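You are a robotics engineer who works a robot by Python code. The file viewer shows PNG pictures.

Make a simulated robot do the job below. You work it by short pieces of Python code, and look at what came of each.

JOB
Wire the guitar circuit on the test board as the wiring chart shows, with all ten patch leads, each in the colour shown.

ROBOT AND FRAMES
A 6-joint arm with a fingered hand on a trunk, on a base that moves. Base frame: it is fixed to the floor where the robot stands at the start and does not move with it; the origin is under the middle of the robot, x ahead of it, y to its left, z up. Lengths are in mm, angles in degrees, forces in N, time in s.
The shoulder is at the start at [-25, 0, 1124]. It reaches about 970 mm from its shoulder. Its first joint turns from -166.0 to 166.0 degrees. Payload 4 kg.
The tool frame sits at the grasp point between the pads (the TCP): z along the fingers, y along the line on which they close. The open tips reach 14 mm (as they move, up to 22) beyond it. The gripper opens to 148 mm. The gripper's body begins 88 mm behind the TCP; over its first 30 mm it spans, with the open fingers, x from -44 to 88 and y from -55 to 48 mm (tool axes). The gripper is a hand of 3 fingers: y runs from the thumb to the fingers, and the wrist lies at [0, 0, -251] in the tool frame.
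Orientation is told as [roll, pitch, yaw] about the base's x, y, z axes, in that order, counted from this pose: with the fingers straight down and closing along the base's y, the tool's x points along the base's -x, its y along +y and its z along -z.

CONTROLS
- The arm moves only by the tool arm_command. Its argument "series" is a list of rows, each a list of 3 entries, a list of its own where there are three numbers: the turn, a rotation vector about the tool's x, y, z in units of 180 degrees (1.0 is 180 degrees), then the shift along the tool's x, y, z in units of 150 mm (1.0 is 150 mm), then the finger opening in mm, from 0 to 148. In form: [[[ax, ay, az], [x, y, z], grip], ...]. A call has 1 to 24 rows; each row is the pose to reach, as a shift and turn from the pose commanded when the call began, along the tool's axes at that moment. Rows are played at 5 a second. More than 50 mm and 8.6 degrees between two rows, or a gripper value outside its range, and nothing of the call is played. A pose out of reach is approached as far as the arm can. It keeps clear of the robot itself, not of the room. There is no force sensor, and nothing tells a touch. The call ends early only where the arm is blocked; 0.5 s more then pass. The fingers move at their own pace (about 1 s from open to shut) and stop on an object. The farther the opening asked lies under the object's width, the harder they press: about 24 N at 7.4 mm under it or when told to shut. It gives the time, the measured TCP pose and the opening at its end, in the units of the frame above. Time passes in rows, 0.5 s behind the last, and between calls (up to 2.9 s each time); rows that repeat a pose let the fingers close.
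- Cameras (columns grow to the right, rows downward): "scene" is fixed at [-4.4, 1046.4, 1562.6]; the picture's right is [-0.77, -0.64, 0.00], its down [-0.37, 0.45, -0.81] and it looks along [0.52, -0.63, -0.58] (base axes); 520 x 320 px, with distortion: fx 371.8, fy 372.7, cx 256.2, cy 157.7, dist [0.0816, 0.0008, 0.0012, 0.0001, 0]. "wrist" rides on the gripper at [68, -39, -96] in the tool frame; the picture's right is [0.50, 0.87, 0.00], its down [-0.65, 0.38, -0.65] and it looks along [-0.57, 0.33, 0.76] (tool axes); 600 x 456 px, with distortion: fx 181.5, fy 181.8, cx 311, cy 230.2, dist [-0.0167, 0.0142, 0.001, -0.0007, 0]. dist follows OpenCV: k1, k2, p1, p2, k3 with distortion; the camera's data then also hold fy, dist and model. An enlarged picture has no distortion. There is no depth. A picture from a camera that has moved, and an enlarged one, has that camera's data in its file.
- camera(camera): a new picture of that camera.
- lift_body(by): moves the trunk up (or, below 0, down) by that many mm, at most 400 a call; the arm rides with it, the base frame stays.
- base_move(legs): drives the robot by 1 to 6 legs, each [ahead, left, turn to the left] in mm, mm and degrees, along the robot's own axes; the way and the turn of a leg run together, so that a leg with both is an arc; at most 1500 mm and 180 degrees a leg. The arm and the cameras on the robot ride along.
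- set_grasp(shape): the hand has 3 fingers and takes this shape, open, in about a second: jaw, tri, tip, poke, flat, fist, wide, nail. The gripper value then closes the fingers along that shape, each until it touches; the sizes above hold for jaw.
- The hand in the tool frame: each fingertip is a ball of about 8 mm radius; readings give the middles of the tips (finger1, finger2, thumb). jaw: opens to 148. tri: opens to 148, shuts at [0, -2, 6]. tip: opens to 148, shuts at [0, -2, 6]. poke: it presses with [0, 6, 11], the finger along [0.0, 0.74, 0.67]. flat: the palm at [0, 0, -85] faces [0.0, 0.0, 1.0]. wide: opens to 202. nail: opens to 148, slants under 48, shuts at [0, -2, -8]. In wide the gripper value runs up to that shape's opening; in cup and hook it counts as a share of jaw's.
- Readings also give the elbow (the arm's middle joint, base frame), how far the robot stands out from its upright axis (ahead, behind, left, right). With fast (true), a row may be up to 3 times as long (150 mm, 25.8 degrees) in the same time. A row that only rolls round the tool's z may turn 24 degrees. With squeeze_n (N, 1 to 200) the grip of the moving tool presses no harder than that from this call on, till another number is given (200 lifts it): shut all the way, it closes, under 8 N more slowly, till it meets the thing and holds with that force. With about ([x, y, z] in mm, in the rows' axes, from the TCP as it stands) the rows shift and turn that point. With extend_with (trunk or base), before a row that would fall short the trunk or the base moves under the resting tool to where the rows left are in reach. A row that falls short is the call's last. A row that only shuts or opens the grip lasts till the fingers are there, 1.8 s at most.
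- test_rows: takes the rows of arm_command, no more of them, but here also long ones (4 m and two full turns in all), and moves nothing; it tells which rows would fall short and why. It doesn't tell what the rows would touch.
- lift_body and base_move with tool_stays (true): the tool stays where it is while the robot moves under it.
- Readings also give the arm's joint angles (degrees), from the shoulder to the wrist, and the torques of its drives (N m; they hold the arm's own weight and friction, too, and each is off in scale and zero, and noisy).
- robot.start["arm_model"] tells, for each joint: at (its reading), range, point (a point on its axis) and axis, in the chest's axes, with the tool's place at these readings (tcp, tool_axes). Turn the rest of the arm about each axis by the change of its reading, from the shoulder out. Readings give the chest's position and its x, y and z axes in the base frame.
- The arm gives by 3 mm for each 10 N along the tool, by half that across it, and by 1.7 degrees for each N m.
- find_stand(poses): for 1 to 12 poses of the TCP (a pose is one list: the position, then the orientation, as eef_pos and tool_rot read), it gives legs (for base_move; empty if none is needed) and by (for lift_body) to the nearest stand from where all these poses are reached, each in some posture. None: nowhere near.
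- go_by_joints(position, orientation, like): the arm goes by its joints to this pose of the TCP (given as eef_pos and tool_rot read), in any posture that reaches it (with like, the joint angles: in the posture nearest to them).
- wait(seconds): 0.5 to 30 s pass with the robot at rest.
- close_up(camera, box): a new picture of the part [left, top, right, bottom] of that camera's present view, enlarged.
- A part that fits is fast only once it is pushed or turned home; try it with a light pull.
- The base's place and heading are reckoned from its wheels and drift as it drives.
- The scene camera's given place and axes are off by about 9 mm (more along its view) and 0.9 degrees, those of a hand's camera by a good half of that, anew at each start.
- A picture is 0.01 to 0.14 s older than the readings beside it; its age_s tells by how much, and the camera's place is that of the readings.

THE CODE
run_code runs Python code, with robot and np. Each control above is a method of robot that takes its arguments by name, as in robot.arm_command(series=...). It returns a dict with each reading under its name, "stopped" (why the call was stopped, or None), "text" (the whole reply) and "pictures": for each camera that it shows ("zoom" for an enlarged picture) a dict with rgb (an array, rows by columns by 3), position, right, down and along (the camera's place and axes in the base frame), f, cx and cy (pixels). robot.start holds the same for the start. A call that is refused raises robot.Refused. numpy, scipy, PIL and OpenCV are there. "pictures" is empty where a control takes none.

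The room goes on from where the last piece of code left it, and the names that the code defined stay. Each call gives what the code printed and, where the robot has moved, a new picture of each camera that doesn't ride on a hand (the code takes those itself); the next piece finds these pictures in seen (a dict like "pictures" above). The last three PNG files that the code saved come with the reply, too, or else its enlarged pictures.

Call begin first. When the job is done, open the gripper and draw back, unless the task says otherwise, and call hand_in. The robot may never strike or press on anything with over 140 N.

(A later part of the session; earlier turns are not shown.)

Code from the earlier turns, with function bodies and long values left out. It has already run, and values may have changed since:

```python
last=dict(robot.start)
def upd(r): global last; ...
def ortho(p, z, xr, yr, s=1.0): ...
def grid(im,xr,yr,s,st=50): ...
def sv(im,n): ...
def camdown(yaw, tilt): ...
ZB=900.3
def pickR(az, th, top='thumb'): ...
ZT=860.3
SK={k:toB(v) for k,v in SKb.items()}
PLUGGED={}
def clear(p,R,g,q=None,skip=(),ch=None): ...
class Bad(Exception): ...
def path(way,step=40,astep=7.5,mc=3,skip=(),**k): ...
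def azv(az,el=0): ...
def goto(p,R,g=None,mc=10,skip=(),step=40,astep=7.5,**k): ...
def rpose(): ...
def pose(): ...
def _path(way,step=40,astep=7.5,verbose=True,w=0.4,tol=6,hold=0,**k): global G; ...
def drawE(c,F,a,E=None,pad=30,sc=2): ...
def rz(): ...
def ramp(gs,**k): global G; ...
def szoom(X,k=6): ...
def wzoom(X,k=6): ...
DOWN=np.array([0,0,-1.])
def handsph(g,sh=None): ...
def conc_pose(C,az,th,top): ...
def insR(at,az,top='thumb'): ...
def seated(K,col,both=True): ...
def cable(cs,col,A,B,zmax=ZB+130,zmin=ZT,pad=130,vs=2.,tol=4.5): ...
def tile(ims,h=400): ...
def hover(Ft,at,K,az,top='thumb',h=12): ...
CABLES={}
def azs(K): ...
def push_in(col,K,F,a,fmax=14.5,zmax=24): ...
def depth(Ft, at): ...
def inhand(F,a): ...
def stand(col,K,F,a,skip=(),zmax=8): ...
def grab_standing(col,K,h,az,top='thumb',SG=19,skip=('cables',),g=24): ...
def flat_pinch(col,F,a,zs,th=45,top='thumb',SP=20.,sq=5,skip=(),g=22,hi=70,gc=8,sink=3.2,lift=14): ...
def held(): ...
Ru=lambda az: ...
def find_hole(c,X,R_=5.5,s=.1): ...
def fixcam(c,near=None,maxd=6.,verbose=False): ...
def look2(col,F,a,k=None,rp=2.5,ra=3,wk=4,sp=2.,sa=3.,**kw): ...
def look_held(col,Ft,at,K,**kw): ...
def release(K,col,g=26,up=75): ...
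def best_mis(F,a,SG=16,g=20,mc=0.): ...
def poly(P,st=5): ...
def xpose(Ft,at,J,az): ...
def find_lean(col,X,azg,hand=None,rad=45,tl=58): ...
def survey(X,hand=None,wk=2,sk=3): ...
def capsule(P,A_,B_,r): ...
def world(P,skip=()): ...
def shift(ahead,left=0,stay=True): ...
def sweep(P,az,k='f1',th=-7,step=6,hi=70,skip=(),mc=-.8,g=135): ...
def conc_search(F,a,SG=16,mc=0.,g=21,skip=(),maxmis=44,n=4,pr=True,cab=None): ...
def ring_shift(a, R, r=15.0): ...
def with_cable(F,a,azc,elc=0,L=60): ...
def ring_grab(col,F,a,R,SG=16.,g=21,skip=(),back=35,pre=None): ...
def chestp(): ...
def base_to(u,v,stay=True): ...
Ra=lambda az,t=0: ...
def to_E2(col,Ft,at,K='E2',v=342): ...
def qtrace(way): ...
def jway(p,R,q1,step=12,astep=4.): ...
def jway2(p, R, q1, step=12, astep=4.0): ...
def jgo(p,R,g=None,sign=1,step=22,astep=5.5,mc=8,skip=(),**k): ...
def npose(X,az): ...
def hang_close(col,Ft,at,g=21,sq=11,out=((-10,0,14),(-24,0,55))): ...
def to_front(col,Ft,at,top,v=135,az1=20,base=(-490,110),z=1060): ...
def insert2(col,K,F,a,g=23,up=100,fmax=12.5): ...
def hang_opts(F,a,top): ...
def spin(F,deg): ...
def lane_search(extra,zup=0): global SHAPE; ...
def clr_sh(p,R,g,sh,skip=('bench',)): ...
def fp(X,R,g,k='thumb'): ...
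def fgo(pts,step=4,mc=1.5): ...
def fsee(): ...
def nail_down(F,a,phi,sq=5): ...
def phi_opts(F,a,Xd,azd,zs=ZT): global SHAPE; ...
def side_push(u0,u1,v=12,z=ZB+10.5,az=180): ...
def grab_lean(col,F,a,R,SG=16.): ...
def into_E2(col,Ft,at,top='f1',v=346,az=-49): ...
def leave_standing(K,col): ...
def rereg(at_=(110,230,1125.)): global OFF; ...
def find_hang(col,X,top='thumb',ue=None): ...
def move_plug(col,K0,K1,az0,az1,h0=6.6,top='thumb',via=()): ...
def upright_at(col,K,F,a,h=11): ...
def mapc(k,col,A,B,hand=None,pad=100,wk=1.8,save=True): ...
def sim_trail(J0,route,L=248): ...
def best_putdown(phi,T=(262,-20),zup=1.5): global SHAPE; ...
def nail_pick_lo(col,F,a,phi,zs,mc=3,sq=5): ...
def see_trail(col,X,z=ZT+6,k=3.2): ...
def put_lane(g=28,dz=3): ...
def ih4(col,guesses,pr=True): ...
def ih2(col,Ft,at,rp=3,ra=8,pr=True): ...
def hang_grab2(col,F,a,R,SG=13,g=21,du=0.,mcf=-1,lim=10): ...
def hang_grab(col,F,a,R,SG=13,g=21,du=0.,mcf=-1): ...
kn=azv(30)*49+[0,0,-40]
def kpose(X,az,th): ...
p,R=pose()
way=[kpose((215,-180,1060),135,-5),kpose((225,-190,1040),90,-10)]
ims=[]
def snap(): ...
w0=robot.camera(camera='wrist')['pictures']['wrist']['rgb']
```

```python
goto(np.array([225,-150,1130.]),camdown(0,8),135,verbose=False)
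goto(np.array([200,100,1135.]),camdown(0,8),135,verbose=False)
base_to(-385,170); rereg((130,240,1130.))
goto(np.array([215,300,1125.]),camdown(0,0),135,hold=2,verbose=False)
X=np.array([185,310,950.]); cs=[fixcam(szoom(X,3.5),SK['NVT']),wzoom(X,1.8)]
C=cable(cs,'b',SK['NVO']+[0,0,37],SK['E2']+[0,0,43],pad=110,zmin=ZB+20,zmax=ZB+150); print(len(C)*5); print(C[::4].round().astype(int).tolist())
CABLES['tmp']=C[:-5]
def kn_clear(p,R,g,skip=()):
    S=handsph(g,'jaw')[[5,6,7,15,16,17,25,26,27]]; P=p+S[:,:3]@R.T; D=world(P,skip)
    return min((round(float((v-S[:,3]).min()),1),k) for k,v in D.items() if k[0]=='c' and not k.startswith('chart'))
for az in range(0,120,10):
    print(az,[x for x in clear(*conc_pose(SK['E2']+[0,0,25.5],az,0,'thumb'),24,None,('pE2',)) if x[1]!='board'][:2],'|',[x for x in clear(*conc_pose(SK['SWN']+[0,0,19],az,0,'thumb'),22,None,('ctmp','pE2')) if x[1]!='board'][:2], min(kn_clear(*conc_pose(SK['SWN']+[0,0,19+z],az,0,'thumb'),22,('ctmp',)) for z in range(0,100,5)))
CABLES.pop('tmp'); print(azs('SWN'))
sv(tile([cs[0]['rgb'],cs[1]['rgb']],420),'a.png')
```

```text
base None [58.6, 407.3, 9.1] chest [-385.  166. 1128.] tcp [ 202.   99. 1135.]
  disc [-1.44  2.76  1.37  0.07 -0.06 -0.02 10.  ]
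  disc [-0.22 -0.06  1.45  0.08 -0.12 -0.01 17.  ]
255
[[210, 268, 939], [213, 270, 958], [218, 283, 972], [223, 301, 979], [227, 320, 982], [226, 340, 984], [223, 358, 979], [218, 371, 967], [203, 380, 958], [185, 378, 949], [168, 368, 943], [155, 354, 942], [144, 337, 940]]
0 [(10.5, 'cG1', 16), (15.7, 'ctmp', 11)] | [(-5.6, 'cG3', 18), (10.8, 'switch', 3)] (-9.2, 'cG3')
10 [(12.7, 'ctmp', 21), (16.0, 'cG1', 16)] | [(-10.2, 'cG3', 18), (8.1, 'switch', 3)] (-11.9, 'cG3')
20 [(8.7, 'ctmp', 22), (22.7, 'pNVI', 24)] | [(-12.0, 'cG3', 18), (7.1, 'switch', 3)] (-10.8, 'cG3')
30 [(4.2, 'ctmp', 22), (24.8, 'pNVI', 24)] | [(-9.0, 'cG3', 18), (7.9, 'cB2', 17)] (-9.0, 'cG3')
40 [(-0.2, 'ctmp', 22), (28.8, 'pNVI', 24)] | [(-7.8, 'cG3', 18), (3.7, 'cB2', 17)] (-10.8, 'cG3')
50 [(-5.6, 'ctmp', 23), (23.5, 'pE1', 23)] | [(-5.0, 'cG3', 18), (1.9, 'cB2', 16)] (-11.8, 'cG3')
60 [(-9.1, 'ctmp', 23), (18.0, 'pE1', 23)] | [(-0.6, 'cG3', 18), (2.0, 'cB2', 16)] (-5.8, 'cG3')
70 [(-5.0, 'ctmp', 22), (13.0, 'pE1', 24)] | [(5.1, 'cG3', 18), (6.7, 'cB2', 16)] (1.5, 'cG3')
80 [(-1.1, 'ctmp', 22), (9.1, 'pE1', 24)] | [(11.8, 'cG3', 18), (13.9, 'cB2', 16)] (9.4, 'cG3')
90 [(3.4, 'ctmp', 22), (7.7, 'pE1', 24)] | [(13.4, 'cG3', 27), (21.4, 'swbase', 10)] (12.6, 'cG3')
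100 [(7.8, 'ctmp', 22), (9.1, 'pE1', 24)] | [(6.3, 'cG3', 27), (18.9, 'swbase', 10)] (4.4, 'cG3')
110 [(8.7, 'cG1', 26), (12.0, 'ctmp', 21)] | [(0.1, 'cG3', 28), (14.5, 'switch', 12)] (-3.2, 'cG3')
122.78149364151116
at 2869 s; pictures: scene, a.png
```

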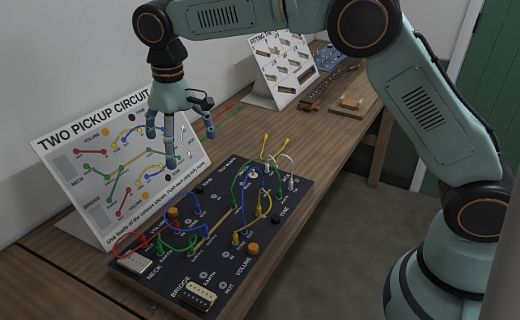

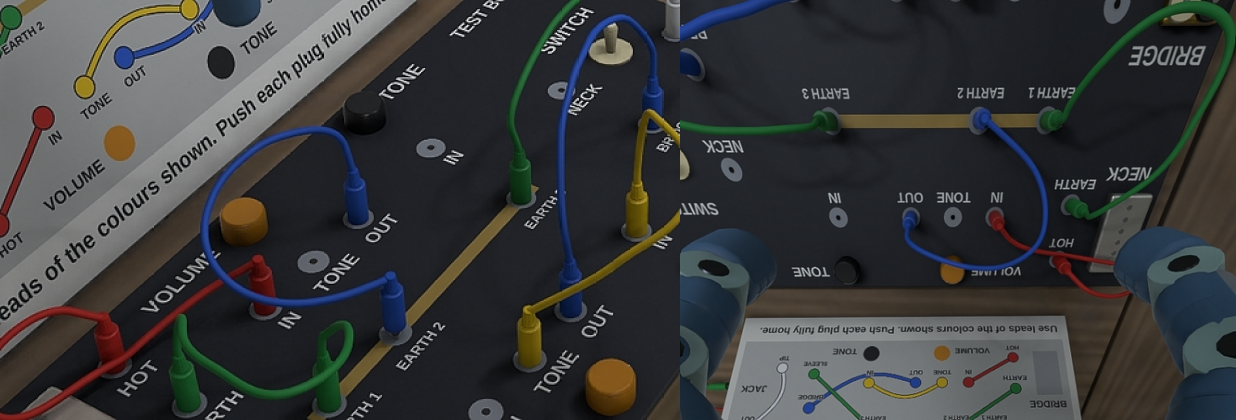

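```python
def move_plug(col,K0,K1,az0,az1,h0=6.6,top='thumb',via=()):
    Ft,at,i0=grab_standing(col,K0,h0,az0,top=top)
    p,R=pose()
    path([(p+[0,0,14],R)],step=3,w=0,verbose=False,skip=('cables','p'+K0),mc=-1)
    path([(p+[0,0,32],R)],step=6,w=0,verbose=False,skip=('cables','p'+K0),mc=-1); PLUGGED.pop(K0)
    Ft2,at2=ih2(col,Ft,at,ra=5); print(depth(Ft2,at2),*rz())
    if at2[2]>.99: Ft,at=Ft2,at2
    if last['finger_gap']<9: raise Bad('not held')
    ph,Rh=hover(Ft,at,K1,az1,top,h=12)
    path([(np.array(x[0],float),insR(at,x[1],top)) for x in via]+[(ph+[0,0,14],Rh),(ph,Rh)],step=10,astep=4,hold=2,w=.6,mc=0)
    F,a=look_held(col,Ft,at,K1)
    sv(tile([szoom(SK[K1]+[0,40,40],3)['rgb'],drawE(look2.c,F,a,look2.E[0],pad=70),drawE(look2.s,F,a,look2.E[1],pad=40)],400),'c.png'); return F,a
F,a=move_plug('b','E2','SWN',-122,-35,h0=7.2,via=(((140,315,1020),-118),((145,250,1062),-85),((165,160,1062),-45),((176,113,1030),-35)))
```

```text
hand off [-0.3  0.7 -1.6] 5
   r [11.5 11.1 11.4] z [4.7 4.  5.6] 12.9 2877.4
   [-0.3 -0.2 26.8] [0.02 0.   1.  ] ang 0.9 s [-22.4 -22.9 -21.2] d [12.4 10.7 11.2] (22, 17) gap 12.9
[6.2, 4.9, 6.0] r [11.8 11.1 11.4] z [4.2 4.  5.6] 12.9 2879.8
at [172.31 112.05 953.31] gap 12.6 q [   6.   28.    0.   97.    2.   48. -152.] clr (14.9, 'cG3', 6)
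  tip [ 2.2 -1.  14.6] axis [ 0.01  0.02 -1.  ] (66, 37) [25, 41] fix [-0.4 -0.2]
at 2889 s; pictures: scene, c.png
```

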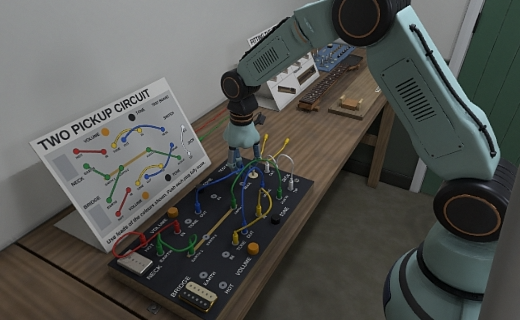

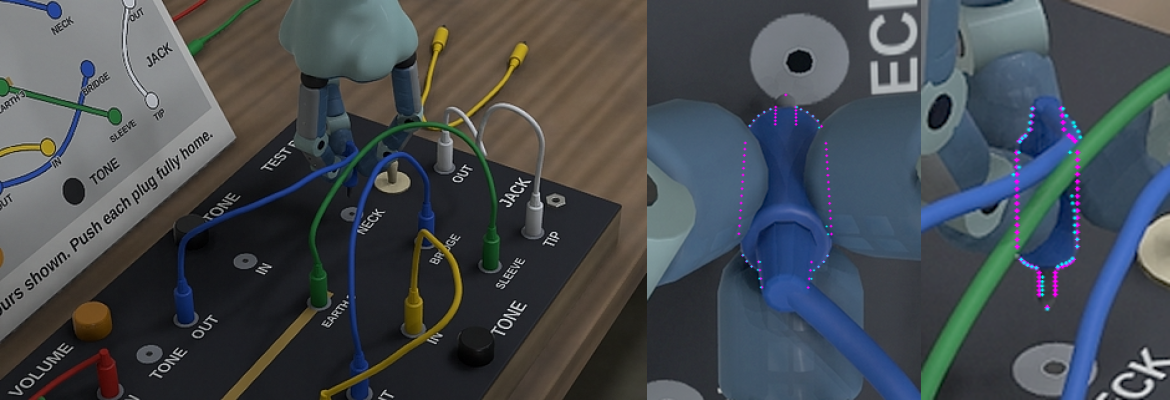

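```python
F,a=stand('b','SWN',F,a,skip=('cables',),zmax=7); print(rz())
```

```text
tip [-1.1 -0.3  4.6] axis [-0.01  0.01 -1.  ] (71, 40) [24, 47] fix [-0.8  0.5]
  tip [0.8 0.9 2.6] axis [-0.01  0.   -1.  ] (67, 36) [26, 41] fix [ 1.  -0.8]
  tip [-0.   0.2  1.4] axis [-0.   -0.01 -1.  ] (66, 37) [25, 41] fix [-0.1  0.5]
  push  1:0.4 4:2.4 6:3.1 9:4.7
  tip [-4.6 -0.5 -6.3] axis [-0.09  0.02 -1.  ] (56, 24) [21, 35] fix [-0.7 -1. ]
('r', array([12.2,  9.1, 12.3]), 'z', array([4.6, 4.1, 4. ]), 13.6, 2895.1)
at 2895 s; pictures: scene, a.png
```

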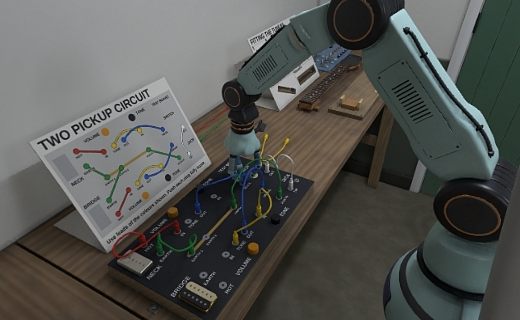

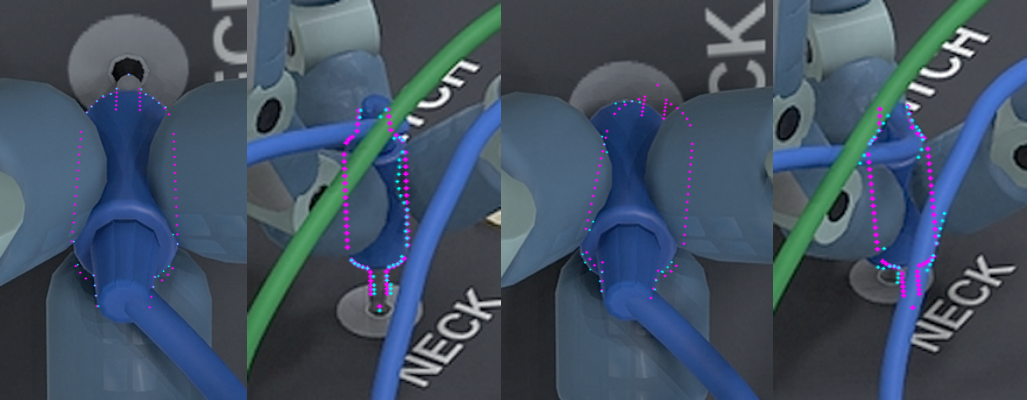

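```python
def rise(ds,step=8,lag=4.):
    p,R=pose(); prev=p
    for d in ds:
        ok=_path([(p+d,R)],step=step,w=0,tol=lag+1); e=rpose()[0]-(p+d)
        if not ok or e[2]<-lag:
            print('  held back',d,e.round(1)); _path([(prev,R)],step=step,w=0,tol=30); raise Bad('snag')
        prev=p+d
F=SK['SWN']+[0,0,6.6]; a=DOWN.copy()
z,f=push_in('b','SWN',F,a,fmax=12.5,zmax=23)
ramp(list(np.linspace(13,22,8)),squeeze_n=5); rise([[0,0,8],[0,0,20]])
h=seated('SWN','b')
sv(tile([seated.im,szoom(SK['SWN']+[0,20,50],5)['rgb']],420),'a.png')
```

```text
push  9:2.5 12:5.2 13:6.1 15:4.0 16:4.3 18:6.4 19:9.5 21:13.6
  seated SWN [-0.02  0.04 -0.28] [-0.    0.01 -1.  ] (86, 74)
at 2906 s; pictures: scene, a.png
```

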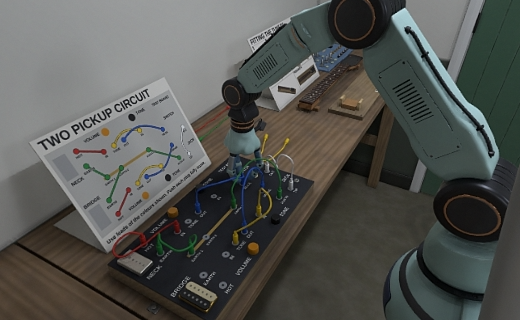

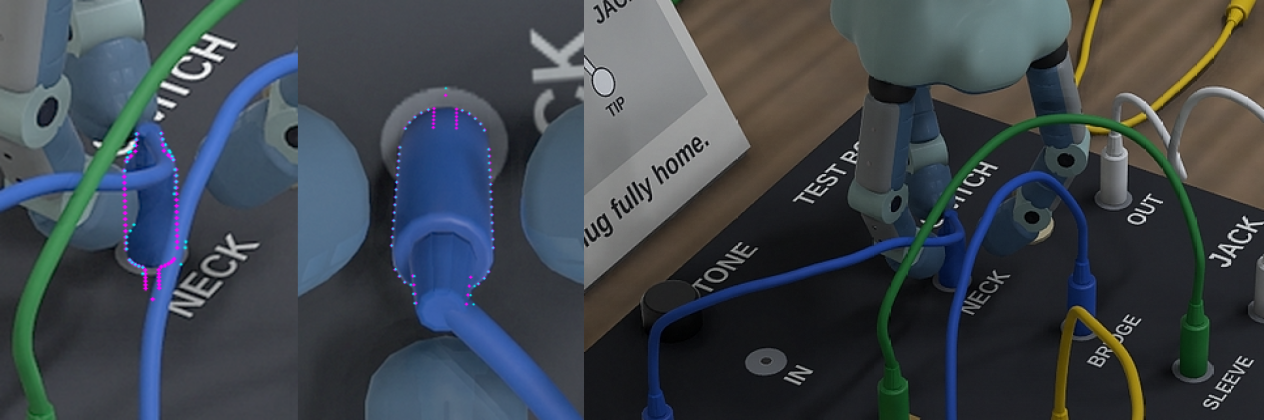

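```python
PLUGGED['SWN']='b'
rise([[2,-3,12],[8,-12,25],[14,-20,45],[16,-22,70],[16,-22,100],[16,-22,150]])
goto(np.array([225,190,1135.]),camdown(0,0),135,hold=2,verbose=False)
mapc('B1','b','NVO','SWN',pad=90)
```

```text
B1 255
[[210, 267, 939], [206, 268, 959], [198, 267, 976], [183, 262, 988], [168, 249, 992], [156, 234, 993], [148, 216, 991], [144, 197, 986], [142, 180, 977], [142, 164, 965], [146, 150, 952], [152, 135, 940], [162, 120, 934]]
at 2916 s; pictures: scene, a.png
```

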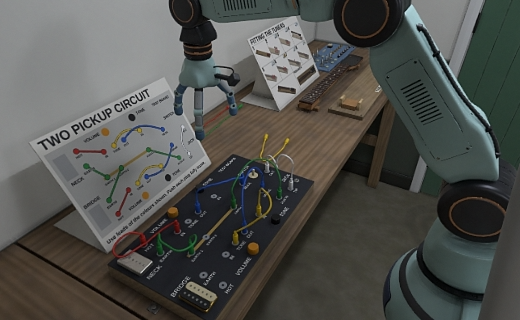

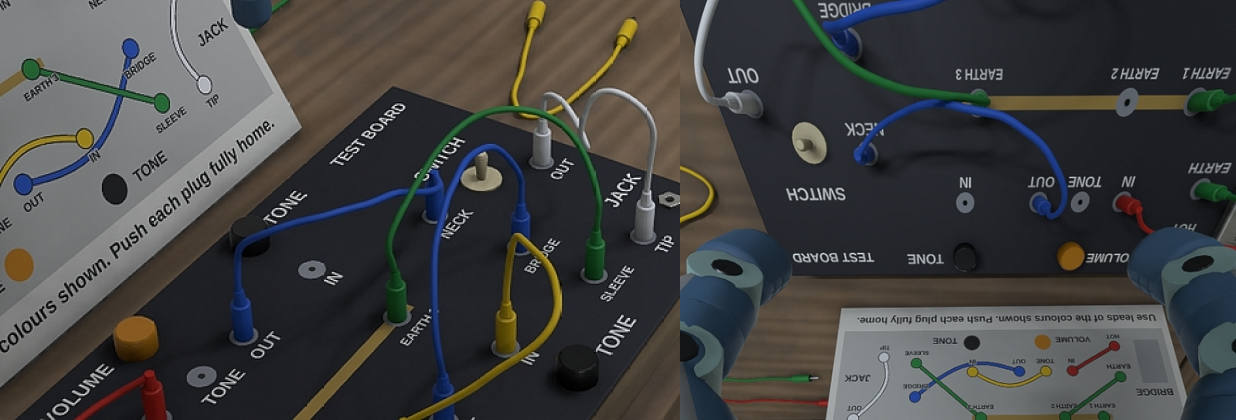

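```python
goto(np.array([200,60,1135.]),camdown(0,8),135,verbose=False)
base_to(-350,0); rereg((130,210,1130.))
c,s=survey([210,-150,ZT],hand=[190,-160,1080],wk=1.6,sk=4)
im=grid(ortho(c,ZT+3,(90,330),(-290,10),.45),(90,330),(-290,10),.45)
sv(im,'a.png')
```

```text
base None [123.2, 245.0, 8.7] chest [-352.    2. 1128.] tcp [ 197.   62. 1136.]
  disc [ 0.85  0.62  0.91  0.13 -0.07  0.06 14.  ]
  disc [ 0.14  0.08  0.92  0.11 -0.04  0.   14.  ]
at 2926 s; pictures: scene, a.png
```

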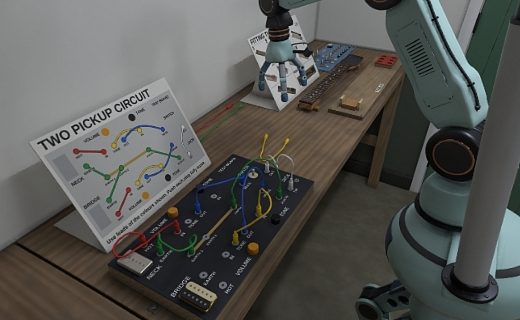

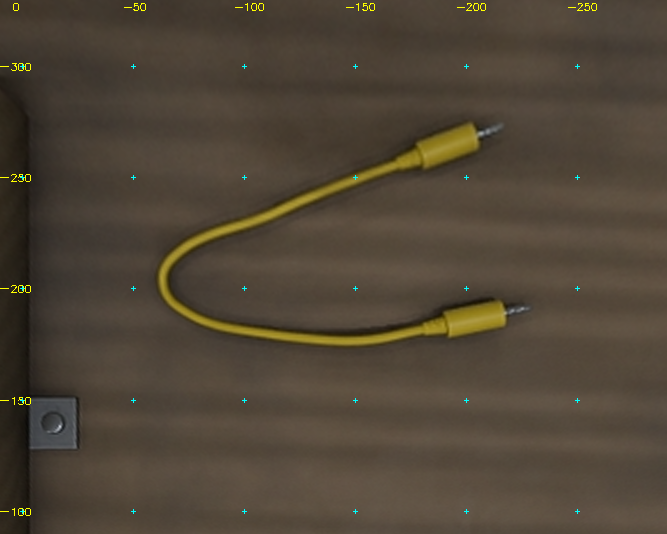

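```python
import inspect, types
fs=[k for k,v in globals().items() if isinstance(v,types.FunctionType) and v.__globals__ is globals()]
print(len(fs)); print(fs)
print(SK); print(PLUGGED)
from PIL import Image
s=robot.camera(camera='scene')['pictures']['scene']['rgb']
w=robot.camera(camera='wrist')['pictures']['wrist']['rgb']
Image.fromarray(s).resize((1040,640)).save('a.png')
Image.fromarray(w).resize((1200,912)).save('b.png')
```

```text
230
['save', 'rpy2R', 'R2rpy', 'Kd', 'camR', 'ray', 'proj', 'onz', 'tri', 'upd', 'pose', 'grip', 'rows_to', 'rel', 'path', 'move', 'test', 'wcam', 'zoom', 'chest', 'fk', 'ik', 'ortho', 'grid', 'sv', 'Rz', 'Rx', 'Ry', 'camdown', 'hires', 'patch', 'find_sock', 'views', 'corr', 'BA', 'add_obs', 'shot', 'totool', 'onplane', 'pickR', 'iks', 'pnp', 'scam', 'toB', 'frB', 'tow', 'sshot', 'sd_box', 'sd_cyl', 'sd_chart', 'world', 'handsph', 'clear', 'jac_ik', 'check', '_path', 'basis', 'ring', 'hulls', 'draw', 'azv', 'fit_lying', 'tile', 'tip_pinch', 'pick_pose', 'best_q', 'goto', 'rpose', 'tcp_of', 'cpose', 'blend', 'mpose', 'resync', 'c2tool', 'colscore', 'sil', 'edges', 'fit_plug', 'drawE', 'inhand', 'fingermask', 'coarse', 'locate', 'rz', 'ramp', 'ang', 'offs', 'tipd', 'relook', 'state', 'nail_pose', 'ridge', 'trace', 'overlay', 'cage_pose', 'sbox', 'szoom', 'wzoom', 'fixcam', 'look2', 'show2', 'find_sock2', 'nudge', 'pnpcam', 'ppose', 'topview', 'shape', 'azof', 'nailR', 'nail_pick', 'set_down', 'drape_pose', 'conc_pose', 'ih', 'rot_between', 'upright', 'stand_regrip', 'insR', 'force', 'centre', 'seated', 'fproj', 'cable', 'cage', 'slide_pose', 'hold_at', 'Jac', 'tau', 'fest', 'survey', 'lead2', 'slide', '_world0', 'finger_pose', 'hover', 'push_in', 'release', 'tpose', 'disc', 'rebase', 'nail_nom', 'layA', 'let_lean', 'conc_plan', 'conc_grab',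 'ih2', 'align', 'azs', 'insert', 'blob', 'find_hang', 'hang_pose', '_cs0', 'regrip_home', 'look_flat', '_world1', 'to_drape', 'best_phi', 'tipprior', 'lean_s', 'put_down', 'look_lean', 'depth', 'ih3', 'stand', 'hook_pose', 'grab_standing', 'Ra', 'pinch_pose', 'pinch_plan', 'flat_pinch', 'find_flat', 'held', 'conc_search', 'ring_grab', 'Ru', 'find_hole', 'look_held', 'best_mis', 'poly', 'xpose', 'find_lean', '_world2', 'capsule', 'shift', 'sweep', 'ring_shift', 'with_cable', 'chestp', 'base_to', 'to_E2', 'fn', 'hang_grab', 'qtrace', 'jway', 'jway2', 'jgo', 'npose', 'hang_close', 'rereg', 'to_front', 'insert2', 'hang_opts', 'spin', 'lane_search', 'clr_sh', 'fp', 'fgo', 'fsee', 'nail_down', 'phi_opts', 'side_push', 'grab_lean', 'into_E2', 'leave_standing', 'move_plug', 'upright_at', 'mapc', 'sim_trail', 'best_putdown', 'nail_pick_lo', 'see_trail', 'put_lane', 'ih4', 'ih2_old', 'hang_grab2', 'kpose', 'snap', 'kn_clear', 'rise']
{'TIP': array([ 44.87,  62.53, 900.3 ]), 'SLEEVE': array([ 54.77, 112.44, 900.3 ]), 'SWB': array([107.67, 112.52, 900.3 ]), 'SWN': array([171.61, 112.62, 900.3 ]), 'SWO': array([139.81,  25.72, 900.3 ]), 'BTI': array([ 69.61, 197.34, 900.3 ]), 'BVO': array([ 69.46, 267.28, 900.3 ]), 'BVT': array([ 69.38, 307.28, 900.3 ]), 'E3': array([139.51, 207.46, 900.3 ]), 'E2': array([139.31, 327.42, 900.3 ]), 'NTI': array([209.47, 197.6 , 900.3 ]), 'NVO': array([209.37, 267.56, 900.3 ]), 'NVT': array([209.3 , 307.57, 900.3 ]), 'NVI': array([209.23, 347.54, 900.3 ]), 'BH': array([ 29.13, 417.22, 900.3 ]), 'BVI': array([ 69.29, 347.26, 900.3 ]), 'BE': array([ 79.13, 417.28, 900.3 ]), 'E1': array([139.23, 382.42, 900.3 ]), 'NE': array([199.09, 417.57, 900.3 ]), 'NH': array([249.11, 417.59, 900.3 ])}
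{'NE': 'g', 'E1': 'g', 'SWO': 'w', 'TIP': 'w', 'NVI': 'r', 'NH': 'r', 'BTI': 'y', 'BVT': 'y', 'SWB': 'b', 'BVO': 'b', 'SLEEVE': 'g', 'E3': 'g', 'NVO': 'b', 'SWN': 'b'}
at 2926 s; pictures: a.png, b.png
```

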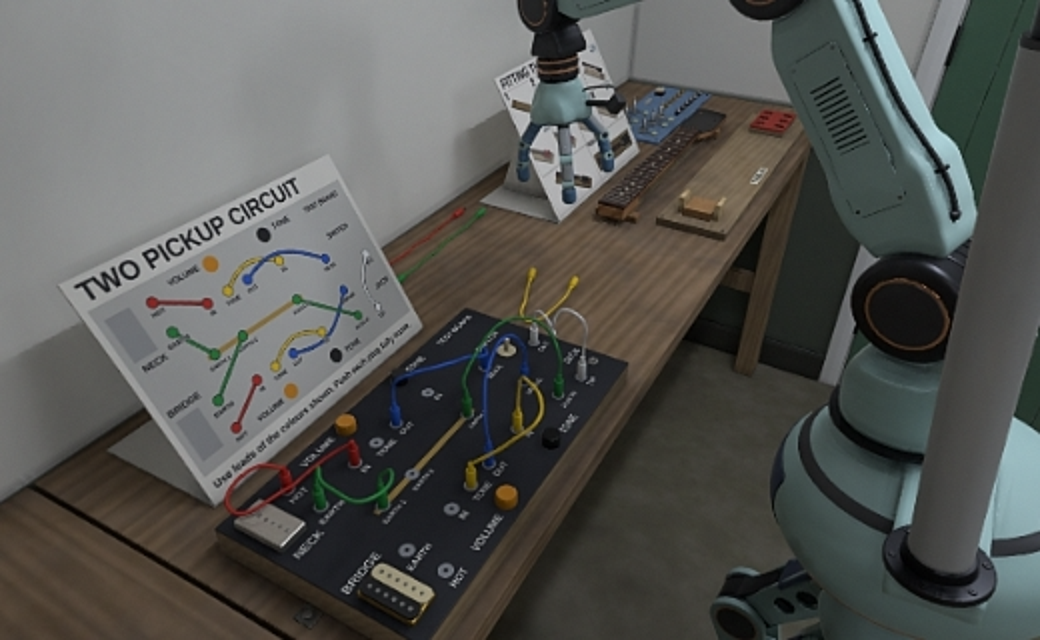

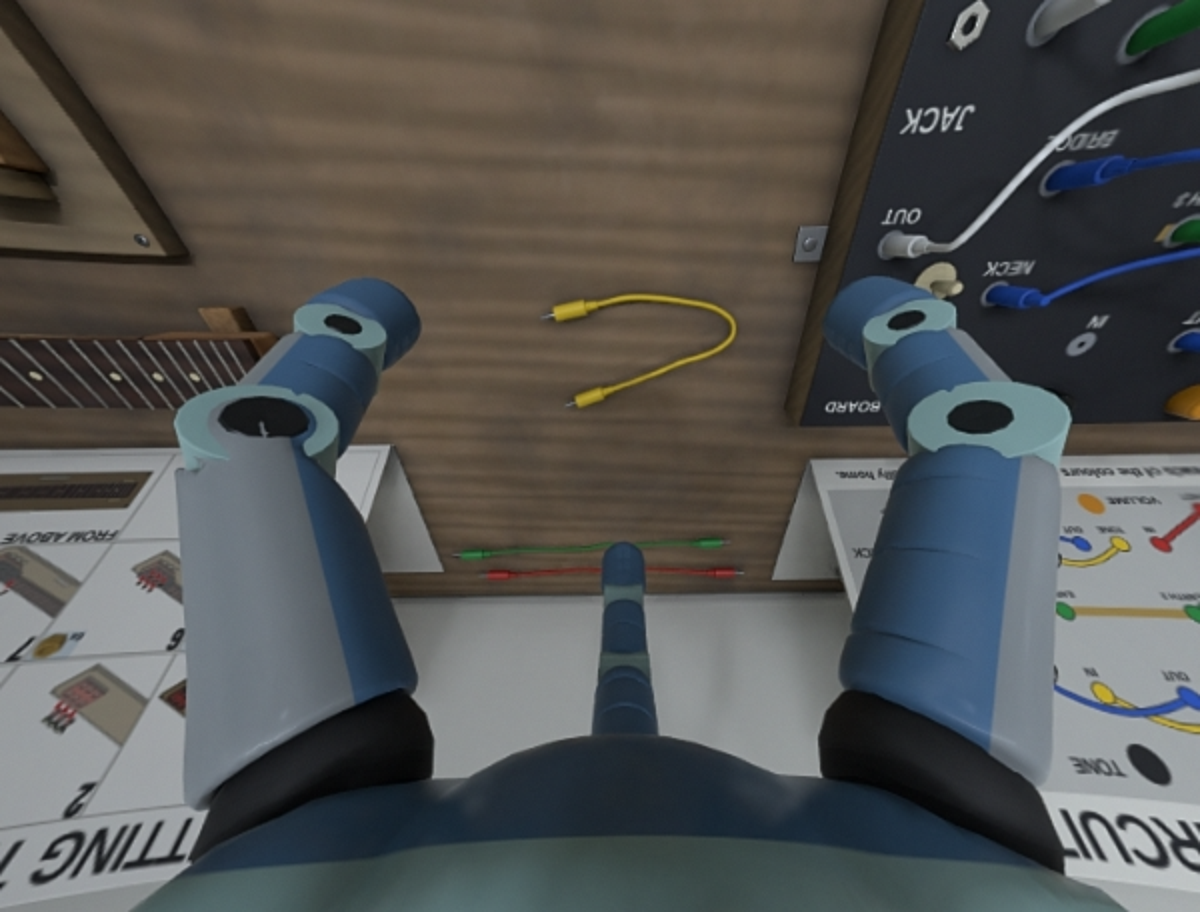

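```python
Image.fromarray(s).save('a.png')
```

```text
at 2926 s; pictures: a.png
```

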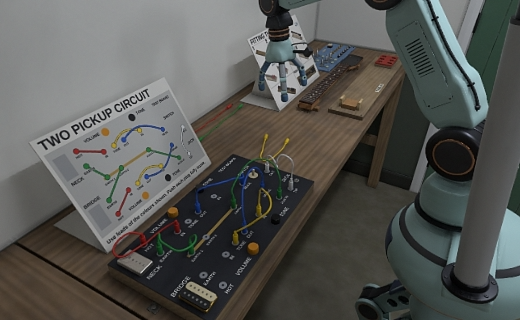

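```python
Image.fromarray(s).save('a.png')
```

```text
at 2926 s; pictures: a.png
```

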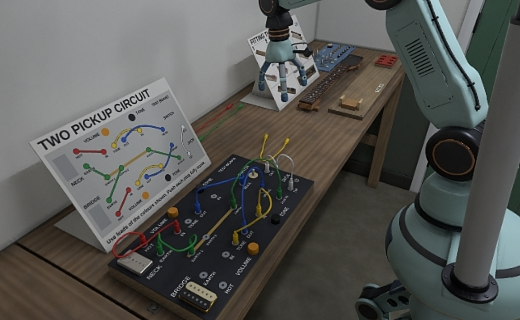

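```python
Image.fromarray(s).save('a.png')
```

```text
at 2926 s; pictures: a.png
```

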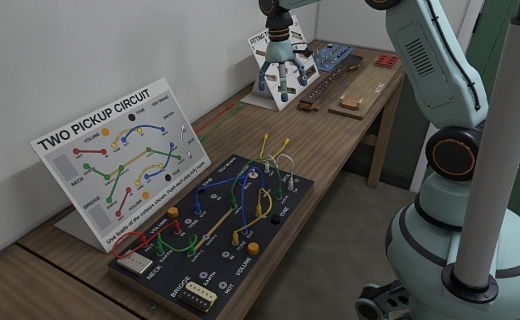

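```python
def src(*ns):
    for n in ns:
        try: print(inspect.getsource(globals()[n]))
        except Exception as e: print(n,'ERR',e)
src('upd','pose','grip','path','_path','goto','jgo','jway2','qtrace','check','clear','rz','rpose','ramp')
Image.fromarray(s[::4,::4]).save('a.png')
```

```text
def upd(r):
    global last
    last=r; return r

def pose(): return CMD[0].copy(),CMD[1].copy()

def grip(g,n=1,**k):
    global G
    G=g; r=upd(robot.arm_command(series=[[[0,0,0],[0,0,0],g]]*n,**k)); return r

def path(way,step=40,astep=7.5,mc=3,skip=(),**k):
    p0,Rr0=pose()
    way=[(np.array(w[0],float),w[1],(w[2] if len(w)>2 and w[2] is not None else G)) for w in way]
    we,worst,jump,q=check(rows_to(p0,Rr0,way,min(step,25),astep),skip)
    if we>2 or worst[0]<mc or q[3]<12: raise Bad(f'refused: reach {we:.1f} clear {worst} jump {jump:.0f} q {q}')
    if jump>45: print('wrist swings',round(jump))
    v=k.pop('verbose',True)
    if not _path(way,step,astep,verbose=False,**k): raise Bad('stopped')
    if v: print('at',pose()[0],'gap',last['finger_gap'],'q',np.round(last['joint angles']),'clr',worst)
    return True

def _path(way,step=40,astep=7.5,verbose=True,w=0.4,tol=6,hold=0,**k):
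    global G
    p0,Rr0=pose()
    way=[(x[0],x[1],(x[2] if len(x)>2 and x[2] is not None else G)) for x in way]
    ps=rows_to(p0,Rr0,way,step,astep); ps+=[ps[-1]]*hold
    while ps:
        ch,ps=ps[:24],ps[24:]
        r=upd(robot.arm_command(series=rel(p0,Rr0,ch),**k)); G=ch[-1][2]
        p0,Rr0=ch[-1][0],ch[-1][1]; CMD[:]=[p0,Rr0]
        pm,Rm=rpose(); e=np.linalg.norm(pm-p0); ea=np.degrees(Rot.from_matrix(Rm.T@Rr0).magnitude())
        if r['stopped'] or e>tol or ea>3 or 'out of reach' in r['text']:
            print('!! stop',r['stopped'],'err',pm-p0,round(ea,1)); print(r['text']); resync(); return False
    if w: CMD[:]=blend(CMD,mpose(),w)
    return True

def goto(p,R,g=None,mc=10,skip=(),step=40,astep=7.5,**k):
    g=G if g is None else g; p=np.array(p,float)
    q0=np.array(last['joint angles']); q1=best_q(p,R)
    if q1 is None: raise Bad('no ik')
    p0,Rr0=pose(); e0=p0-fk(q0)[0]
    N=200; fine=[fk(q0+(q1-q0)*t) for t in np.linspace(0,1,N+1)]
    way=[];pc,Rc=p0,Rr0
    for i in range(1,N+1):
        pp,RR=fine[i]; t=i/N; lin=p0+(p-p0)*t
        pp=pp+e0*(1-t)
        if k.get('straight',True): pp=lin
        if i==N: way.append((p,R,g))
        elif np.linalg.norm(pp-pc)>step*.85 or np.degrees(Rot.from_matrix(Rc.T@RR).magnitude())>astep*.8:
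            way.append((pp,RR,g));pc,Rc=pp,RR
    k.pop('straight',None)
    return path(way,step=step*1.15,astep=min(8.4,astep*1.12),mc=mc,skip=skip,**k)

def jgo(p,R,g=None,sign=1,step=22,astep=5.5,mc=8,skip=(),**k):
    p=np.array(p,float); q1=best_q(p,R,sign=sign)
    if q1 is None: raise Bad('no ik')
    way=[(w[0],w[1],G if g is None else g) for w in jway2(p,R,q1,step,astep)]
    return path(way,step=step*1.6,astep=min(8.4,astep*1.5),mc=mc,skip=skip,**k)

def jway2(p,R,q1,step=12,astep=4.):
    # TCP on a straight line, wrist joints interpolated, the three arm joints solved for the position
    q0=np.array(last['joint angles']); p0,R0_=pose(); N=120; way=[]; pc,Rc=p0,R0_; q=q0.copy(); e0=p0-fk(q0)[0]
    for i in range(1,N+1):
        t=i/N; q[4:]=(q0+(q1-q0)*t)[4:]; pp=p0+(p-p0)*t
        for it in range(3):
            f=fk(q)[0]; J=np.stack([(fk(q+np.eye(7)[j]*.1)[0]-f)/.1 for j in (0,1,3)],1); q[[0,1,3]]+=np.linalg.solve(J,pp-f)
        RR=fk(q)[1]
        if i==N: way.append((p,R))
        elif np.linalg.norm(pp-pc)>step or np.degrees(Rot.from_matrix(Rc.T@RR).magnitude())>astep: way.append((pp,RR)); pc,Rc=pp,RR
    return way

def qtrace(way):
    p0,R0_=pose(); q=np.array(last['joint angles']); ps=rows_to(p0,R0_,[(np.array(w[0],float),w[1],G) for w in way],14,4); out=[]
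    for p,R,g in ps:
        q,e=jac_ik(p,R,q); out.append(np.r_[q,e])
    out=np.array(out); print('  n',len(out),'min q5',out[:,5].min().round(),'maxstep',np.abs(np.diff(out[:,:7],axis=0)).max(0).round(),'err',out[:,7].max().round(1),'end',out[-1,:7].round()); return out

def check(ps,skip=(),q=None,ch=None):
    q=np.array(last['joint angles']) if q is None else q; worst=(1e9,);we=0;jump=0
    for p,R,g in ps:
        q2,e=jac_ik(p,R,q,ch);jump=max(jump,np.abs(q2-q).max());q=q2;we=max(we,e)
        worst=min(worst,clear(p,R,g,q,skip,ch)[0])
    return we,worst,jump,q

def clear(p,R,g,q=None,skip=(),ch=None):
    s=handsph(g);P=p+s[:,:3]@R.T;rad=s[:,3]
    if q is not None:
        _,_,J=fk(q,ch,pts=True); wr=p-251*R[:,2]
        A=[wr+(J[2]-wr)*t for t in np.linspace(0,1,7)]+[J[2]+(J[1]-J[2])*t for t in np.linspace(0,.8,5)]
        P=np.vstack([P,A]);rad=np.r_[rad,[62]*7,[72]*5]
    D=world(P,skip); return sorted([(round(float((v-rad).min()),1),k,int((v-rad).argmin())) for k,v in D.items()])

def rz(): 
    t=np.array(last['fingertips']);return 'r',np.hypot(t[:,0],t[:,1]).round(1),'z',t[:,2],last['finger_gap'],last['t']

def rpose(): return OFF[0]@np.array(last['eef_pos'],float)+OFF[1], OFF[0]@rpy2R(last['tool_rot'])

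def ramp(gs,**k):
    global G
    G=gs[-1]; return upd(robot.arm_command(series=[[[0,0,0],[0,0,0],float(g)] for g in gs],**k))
at 2926 s; pictures: a.png
```

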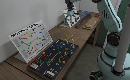

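```python
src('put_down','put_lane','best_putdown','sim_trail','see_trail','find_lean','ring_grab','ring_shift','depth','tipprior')
Image.fromarray(s[::4,::4]).save('a.png')
```

```text
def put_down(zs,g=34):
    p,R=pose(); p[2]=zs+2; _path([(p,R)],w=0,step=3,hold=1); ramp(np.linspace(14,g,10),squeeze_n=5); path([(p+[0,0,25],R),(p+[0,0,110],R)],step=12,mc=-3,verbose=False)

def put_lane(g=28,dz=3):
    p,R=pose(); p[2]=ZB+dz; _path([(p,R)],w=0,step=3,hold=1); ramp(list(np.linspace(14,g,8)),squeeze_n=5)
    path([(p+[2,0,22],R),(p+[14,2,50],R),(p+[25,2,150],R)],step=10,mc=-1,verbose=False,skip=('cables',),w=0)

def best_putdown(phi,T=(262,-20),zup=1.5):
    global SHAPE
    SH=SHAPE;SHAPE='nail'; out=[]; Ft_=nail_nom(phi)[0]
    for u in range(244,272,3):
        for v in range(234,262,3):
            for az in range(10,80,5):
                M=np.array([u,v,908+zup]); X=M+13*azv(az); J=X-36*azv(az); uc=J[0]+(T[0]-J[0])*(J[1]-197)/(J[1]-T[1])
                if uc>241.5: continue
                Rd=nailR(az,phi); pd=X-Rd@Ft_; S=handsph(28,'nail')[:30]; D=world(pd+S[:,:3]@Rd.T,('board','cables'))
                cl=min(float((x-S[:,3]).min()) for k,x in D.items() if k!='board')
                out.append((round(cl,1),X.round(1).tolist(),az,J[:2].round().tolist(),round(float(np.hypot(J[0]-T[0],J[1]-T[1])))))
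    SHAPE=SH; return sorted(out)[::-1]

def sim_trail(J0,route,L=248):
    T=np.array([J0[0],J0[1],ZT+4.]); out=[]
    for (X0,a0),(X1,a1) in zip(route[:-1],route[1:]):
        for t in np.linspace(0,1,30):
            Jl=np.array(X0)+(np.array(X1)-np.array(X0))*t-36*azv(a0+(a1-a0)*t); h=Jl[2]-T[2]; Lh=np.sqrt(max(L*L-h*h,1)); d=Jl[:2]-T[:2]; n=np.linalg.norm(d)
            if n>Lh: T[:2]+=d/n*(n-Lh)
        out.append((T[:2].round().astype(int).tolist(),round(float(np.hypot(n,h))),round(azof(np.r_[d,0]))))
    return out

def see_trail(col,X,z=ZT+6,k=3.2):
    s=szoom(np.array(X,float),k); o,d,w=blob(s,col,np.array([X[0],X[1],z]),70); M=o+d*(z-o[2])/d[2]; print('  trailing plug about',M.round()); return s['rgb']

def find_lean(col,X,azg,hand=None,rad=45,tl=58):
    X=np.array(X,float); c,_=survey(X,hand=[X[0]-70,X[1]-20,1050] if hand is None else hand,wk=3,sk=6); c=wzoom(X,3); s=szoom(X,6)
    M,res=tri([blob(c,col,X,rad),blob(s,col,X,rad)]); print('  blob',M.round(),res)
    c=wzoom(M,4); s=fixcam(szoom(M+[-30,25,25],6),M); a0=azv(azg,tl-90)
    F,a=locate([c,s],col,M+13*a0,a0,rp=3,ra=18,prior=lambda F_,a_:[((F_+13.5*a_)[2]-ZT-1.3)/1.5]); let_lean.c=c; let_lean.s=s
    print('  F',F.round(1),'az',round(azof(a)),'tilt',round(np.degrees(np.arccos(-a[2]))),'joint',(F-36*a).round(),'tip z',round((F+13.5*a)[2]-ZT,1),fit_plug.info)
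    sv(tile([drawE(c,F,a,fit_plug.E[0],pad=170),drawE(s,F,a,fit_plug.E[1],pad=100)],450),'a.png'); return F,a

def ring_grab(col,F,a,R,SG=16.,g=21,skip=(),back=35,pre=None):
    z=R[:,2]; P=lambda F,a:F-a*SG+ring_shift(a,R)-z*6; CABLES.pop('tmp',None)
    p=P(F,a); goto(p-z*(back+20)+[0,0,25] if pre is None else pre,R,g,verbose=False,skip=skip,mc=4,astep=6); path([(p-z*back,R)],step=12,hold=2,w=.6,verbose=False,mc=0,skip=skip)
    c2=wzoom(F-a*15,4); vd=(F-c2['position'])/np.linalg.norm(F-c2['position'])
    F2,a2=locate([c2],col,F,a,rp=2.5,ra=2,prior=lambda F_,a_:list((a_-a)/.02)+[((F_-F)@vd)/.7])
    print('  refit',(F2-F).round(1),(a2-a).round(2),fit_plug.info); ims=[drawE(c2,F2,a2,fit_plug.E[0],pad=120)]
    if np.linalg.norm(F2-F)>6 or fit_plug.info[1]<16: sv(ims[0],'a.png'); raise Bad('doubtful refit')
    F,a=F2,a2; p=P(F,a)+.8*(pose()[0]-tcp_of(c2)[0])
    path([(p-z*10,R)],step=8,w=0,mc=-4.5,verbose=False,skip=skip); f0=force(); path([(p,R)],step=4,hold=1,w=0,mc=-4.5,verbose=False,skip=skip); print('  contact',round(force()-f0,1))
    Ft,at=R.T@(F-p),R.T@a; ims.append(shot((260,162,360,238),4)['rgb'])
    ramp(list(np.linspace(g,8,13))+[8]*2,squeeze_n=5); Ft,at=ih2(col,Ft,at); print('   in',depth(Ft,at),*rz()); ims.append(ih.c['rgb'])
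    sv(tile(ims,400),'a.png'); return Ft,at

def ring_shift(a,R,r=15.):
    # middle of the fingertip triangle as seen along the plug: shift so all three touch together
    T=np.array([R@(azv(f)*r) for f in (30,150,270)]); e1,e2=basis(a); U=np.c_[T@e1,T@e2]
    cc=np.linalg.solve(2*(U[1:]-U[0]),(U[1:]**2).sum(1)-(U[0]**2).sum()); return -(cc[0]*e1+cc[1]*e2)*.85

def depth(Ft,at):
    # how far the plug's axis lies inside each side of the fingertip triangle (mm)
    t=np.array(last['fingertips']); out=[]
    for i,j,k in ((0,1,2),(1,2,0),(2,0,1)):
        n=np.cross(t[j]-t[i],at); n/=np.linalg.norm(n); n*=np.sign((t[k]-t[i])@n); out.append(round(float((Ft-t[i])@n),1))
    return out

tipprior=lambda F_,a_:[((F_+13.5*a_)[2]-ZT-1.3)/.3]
at 2926 s; pictures: a.png
```

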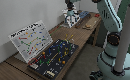

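```python
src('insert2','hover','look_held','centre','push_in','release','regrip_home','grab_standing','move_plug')
Image.fromarray(s[::4,::4]).save('a.png')
```

```text
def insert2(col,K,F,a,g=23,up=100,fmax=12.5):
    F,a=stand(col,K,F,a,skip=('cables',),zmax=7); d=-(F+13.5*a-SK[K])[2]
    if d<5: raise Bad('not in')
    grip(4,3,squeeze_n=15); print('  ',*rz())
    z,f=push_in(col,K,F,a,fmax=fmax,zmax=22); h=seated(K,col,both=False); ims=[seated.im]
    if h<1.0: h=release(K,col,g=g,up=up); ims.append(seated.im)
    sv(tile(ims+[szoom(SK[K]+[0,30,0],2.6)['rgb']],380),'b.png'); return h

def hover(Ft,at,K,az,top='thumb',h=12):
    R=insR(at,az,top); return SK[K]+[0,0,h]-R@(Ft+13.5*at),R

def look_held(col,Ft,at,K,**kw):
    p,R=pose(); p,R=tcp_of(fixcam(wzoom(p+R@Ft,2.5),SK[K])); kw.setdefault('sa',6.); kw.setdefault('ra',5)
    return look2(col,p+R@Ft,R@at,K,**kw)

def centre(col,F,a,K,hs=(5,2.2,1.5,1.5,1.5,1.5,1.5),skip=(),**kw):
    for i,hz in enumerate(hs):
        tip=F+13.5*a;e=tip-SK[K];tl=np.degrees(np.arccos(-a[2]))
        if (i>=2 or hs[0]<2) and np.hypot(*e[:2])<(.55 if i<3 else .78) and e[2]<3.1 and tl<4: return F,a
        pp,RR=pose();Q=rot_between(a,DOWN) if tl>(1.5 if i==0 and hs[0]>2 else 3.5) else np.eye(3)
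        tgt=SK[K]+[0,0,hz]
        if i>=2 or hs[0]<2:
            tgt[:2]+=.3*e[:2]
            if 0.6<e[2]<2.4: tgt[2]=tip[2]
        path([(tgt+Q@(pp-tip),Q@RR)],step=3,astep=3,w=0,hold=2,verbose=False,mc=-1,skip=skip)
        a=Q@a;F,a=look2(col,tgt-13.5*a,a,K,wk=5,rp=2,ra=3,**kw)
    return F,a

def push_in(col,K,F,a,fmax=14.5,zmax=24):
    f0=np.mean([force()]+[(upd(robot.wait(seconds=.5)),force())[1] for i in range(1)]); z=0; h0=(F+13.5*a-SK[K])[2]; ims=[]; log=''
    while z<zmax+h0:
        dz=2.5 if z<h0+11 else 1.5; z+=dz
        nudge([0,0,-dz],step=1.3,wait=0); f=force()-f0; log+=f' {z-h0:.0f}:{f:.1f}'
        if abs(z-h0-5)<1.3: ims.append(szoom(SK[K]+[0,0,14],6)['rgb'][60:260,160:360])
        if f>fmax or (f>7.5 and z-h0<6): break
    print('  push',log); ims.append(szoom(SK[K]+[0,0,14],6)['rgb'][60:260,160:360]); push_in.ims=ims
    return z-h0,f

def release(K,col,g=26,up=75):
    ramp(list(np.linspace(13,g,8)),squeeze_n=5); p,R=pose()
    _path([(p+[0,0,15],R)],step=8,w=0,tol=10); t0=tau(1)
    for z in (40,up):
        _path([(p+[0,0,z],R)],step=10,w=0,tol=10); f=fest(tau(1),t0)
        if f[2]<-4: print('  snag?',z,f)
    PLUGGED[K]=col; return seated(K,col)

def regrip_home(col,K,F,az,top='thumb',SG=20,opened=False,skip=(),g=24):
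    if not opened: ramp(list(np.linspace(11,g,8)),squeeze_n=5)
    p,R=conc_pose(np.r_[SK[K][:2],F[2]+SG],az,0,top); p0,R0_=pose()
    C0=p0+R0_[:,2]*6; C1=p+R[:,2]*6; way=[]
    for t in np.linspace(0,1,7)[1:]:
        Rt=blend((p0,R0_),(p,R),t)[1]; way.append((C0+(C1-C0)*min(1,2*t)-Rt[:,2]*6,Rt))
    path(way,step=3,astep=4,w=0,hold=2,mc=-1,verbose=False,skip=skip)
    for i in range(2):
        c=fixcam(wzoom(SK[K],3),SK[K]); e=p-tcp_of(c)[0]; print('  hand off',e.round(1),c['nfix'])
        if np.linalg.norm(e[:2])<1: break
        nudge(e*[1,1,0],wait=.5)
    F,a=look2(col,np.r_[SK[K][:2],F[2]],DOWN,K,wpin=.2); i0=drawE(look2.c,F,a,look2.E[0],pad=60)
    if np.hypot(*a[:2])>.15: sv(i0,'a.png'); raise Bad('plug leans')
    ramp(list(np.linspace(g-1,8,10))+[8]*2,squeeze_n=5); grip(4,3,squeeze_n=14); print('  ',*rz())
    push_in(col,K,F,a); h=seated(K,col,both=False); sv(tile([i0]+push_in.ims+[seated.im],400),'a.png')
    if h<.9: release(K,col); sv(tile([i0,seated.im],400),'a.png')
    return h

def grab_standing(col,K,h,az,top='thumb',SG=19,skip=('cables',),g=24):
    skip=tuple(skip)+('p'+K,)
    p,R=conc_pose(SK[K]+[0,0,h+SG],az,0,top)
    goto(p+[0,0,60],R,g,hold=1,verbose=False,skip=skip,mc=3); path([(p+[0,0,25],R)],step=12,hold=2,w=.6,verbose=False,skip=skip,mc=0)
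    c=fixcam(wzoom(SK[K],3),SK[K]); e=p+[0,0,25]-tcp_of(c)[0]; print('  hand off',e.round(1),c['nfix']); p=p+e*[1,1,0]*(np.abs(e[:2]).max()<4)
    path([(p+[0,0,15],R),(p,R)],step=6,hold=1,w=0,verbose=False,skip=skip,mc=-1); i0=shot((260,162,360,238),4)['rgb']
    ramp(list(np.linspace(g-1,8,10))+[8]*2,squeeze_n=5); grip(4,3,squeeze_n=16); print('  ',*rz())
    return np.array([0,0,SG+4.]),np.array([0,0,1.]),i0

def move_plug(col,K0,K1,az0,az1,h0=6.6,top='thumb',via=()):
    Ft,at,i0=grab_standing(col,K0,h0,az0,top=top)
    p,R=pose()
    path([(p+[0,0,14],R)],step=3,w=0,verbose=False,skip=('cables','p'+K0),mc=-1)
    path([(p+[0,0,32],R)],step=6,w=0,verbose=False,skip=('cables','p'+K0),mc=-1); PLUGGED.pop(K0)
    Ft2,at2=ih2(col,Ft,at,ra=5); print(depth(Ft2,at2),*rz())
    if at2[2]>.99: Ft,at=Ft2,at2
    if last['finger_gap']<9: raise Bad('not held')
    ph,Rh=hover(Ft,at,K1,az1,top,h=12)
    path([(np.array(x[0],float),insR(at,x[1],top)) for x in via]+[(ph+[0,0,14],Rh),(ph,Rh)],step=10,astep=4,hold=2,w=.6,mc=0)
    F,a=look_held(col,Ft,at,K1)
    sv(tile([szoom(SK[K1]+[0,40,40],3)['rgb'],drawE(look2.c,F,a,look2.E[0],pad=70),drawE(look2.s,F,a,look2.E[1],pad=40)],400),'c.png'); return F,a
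at 2926 s; pictures: a.png
```

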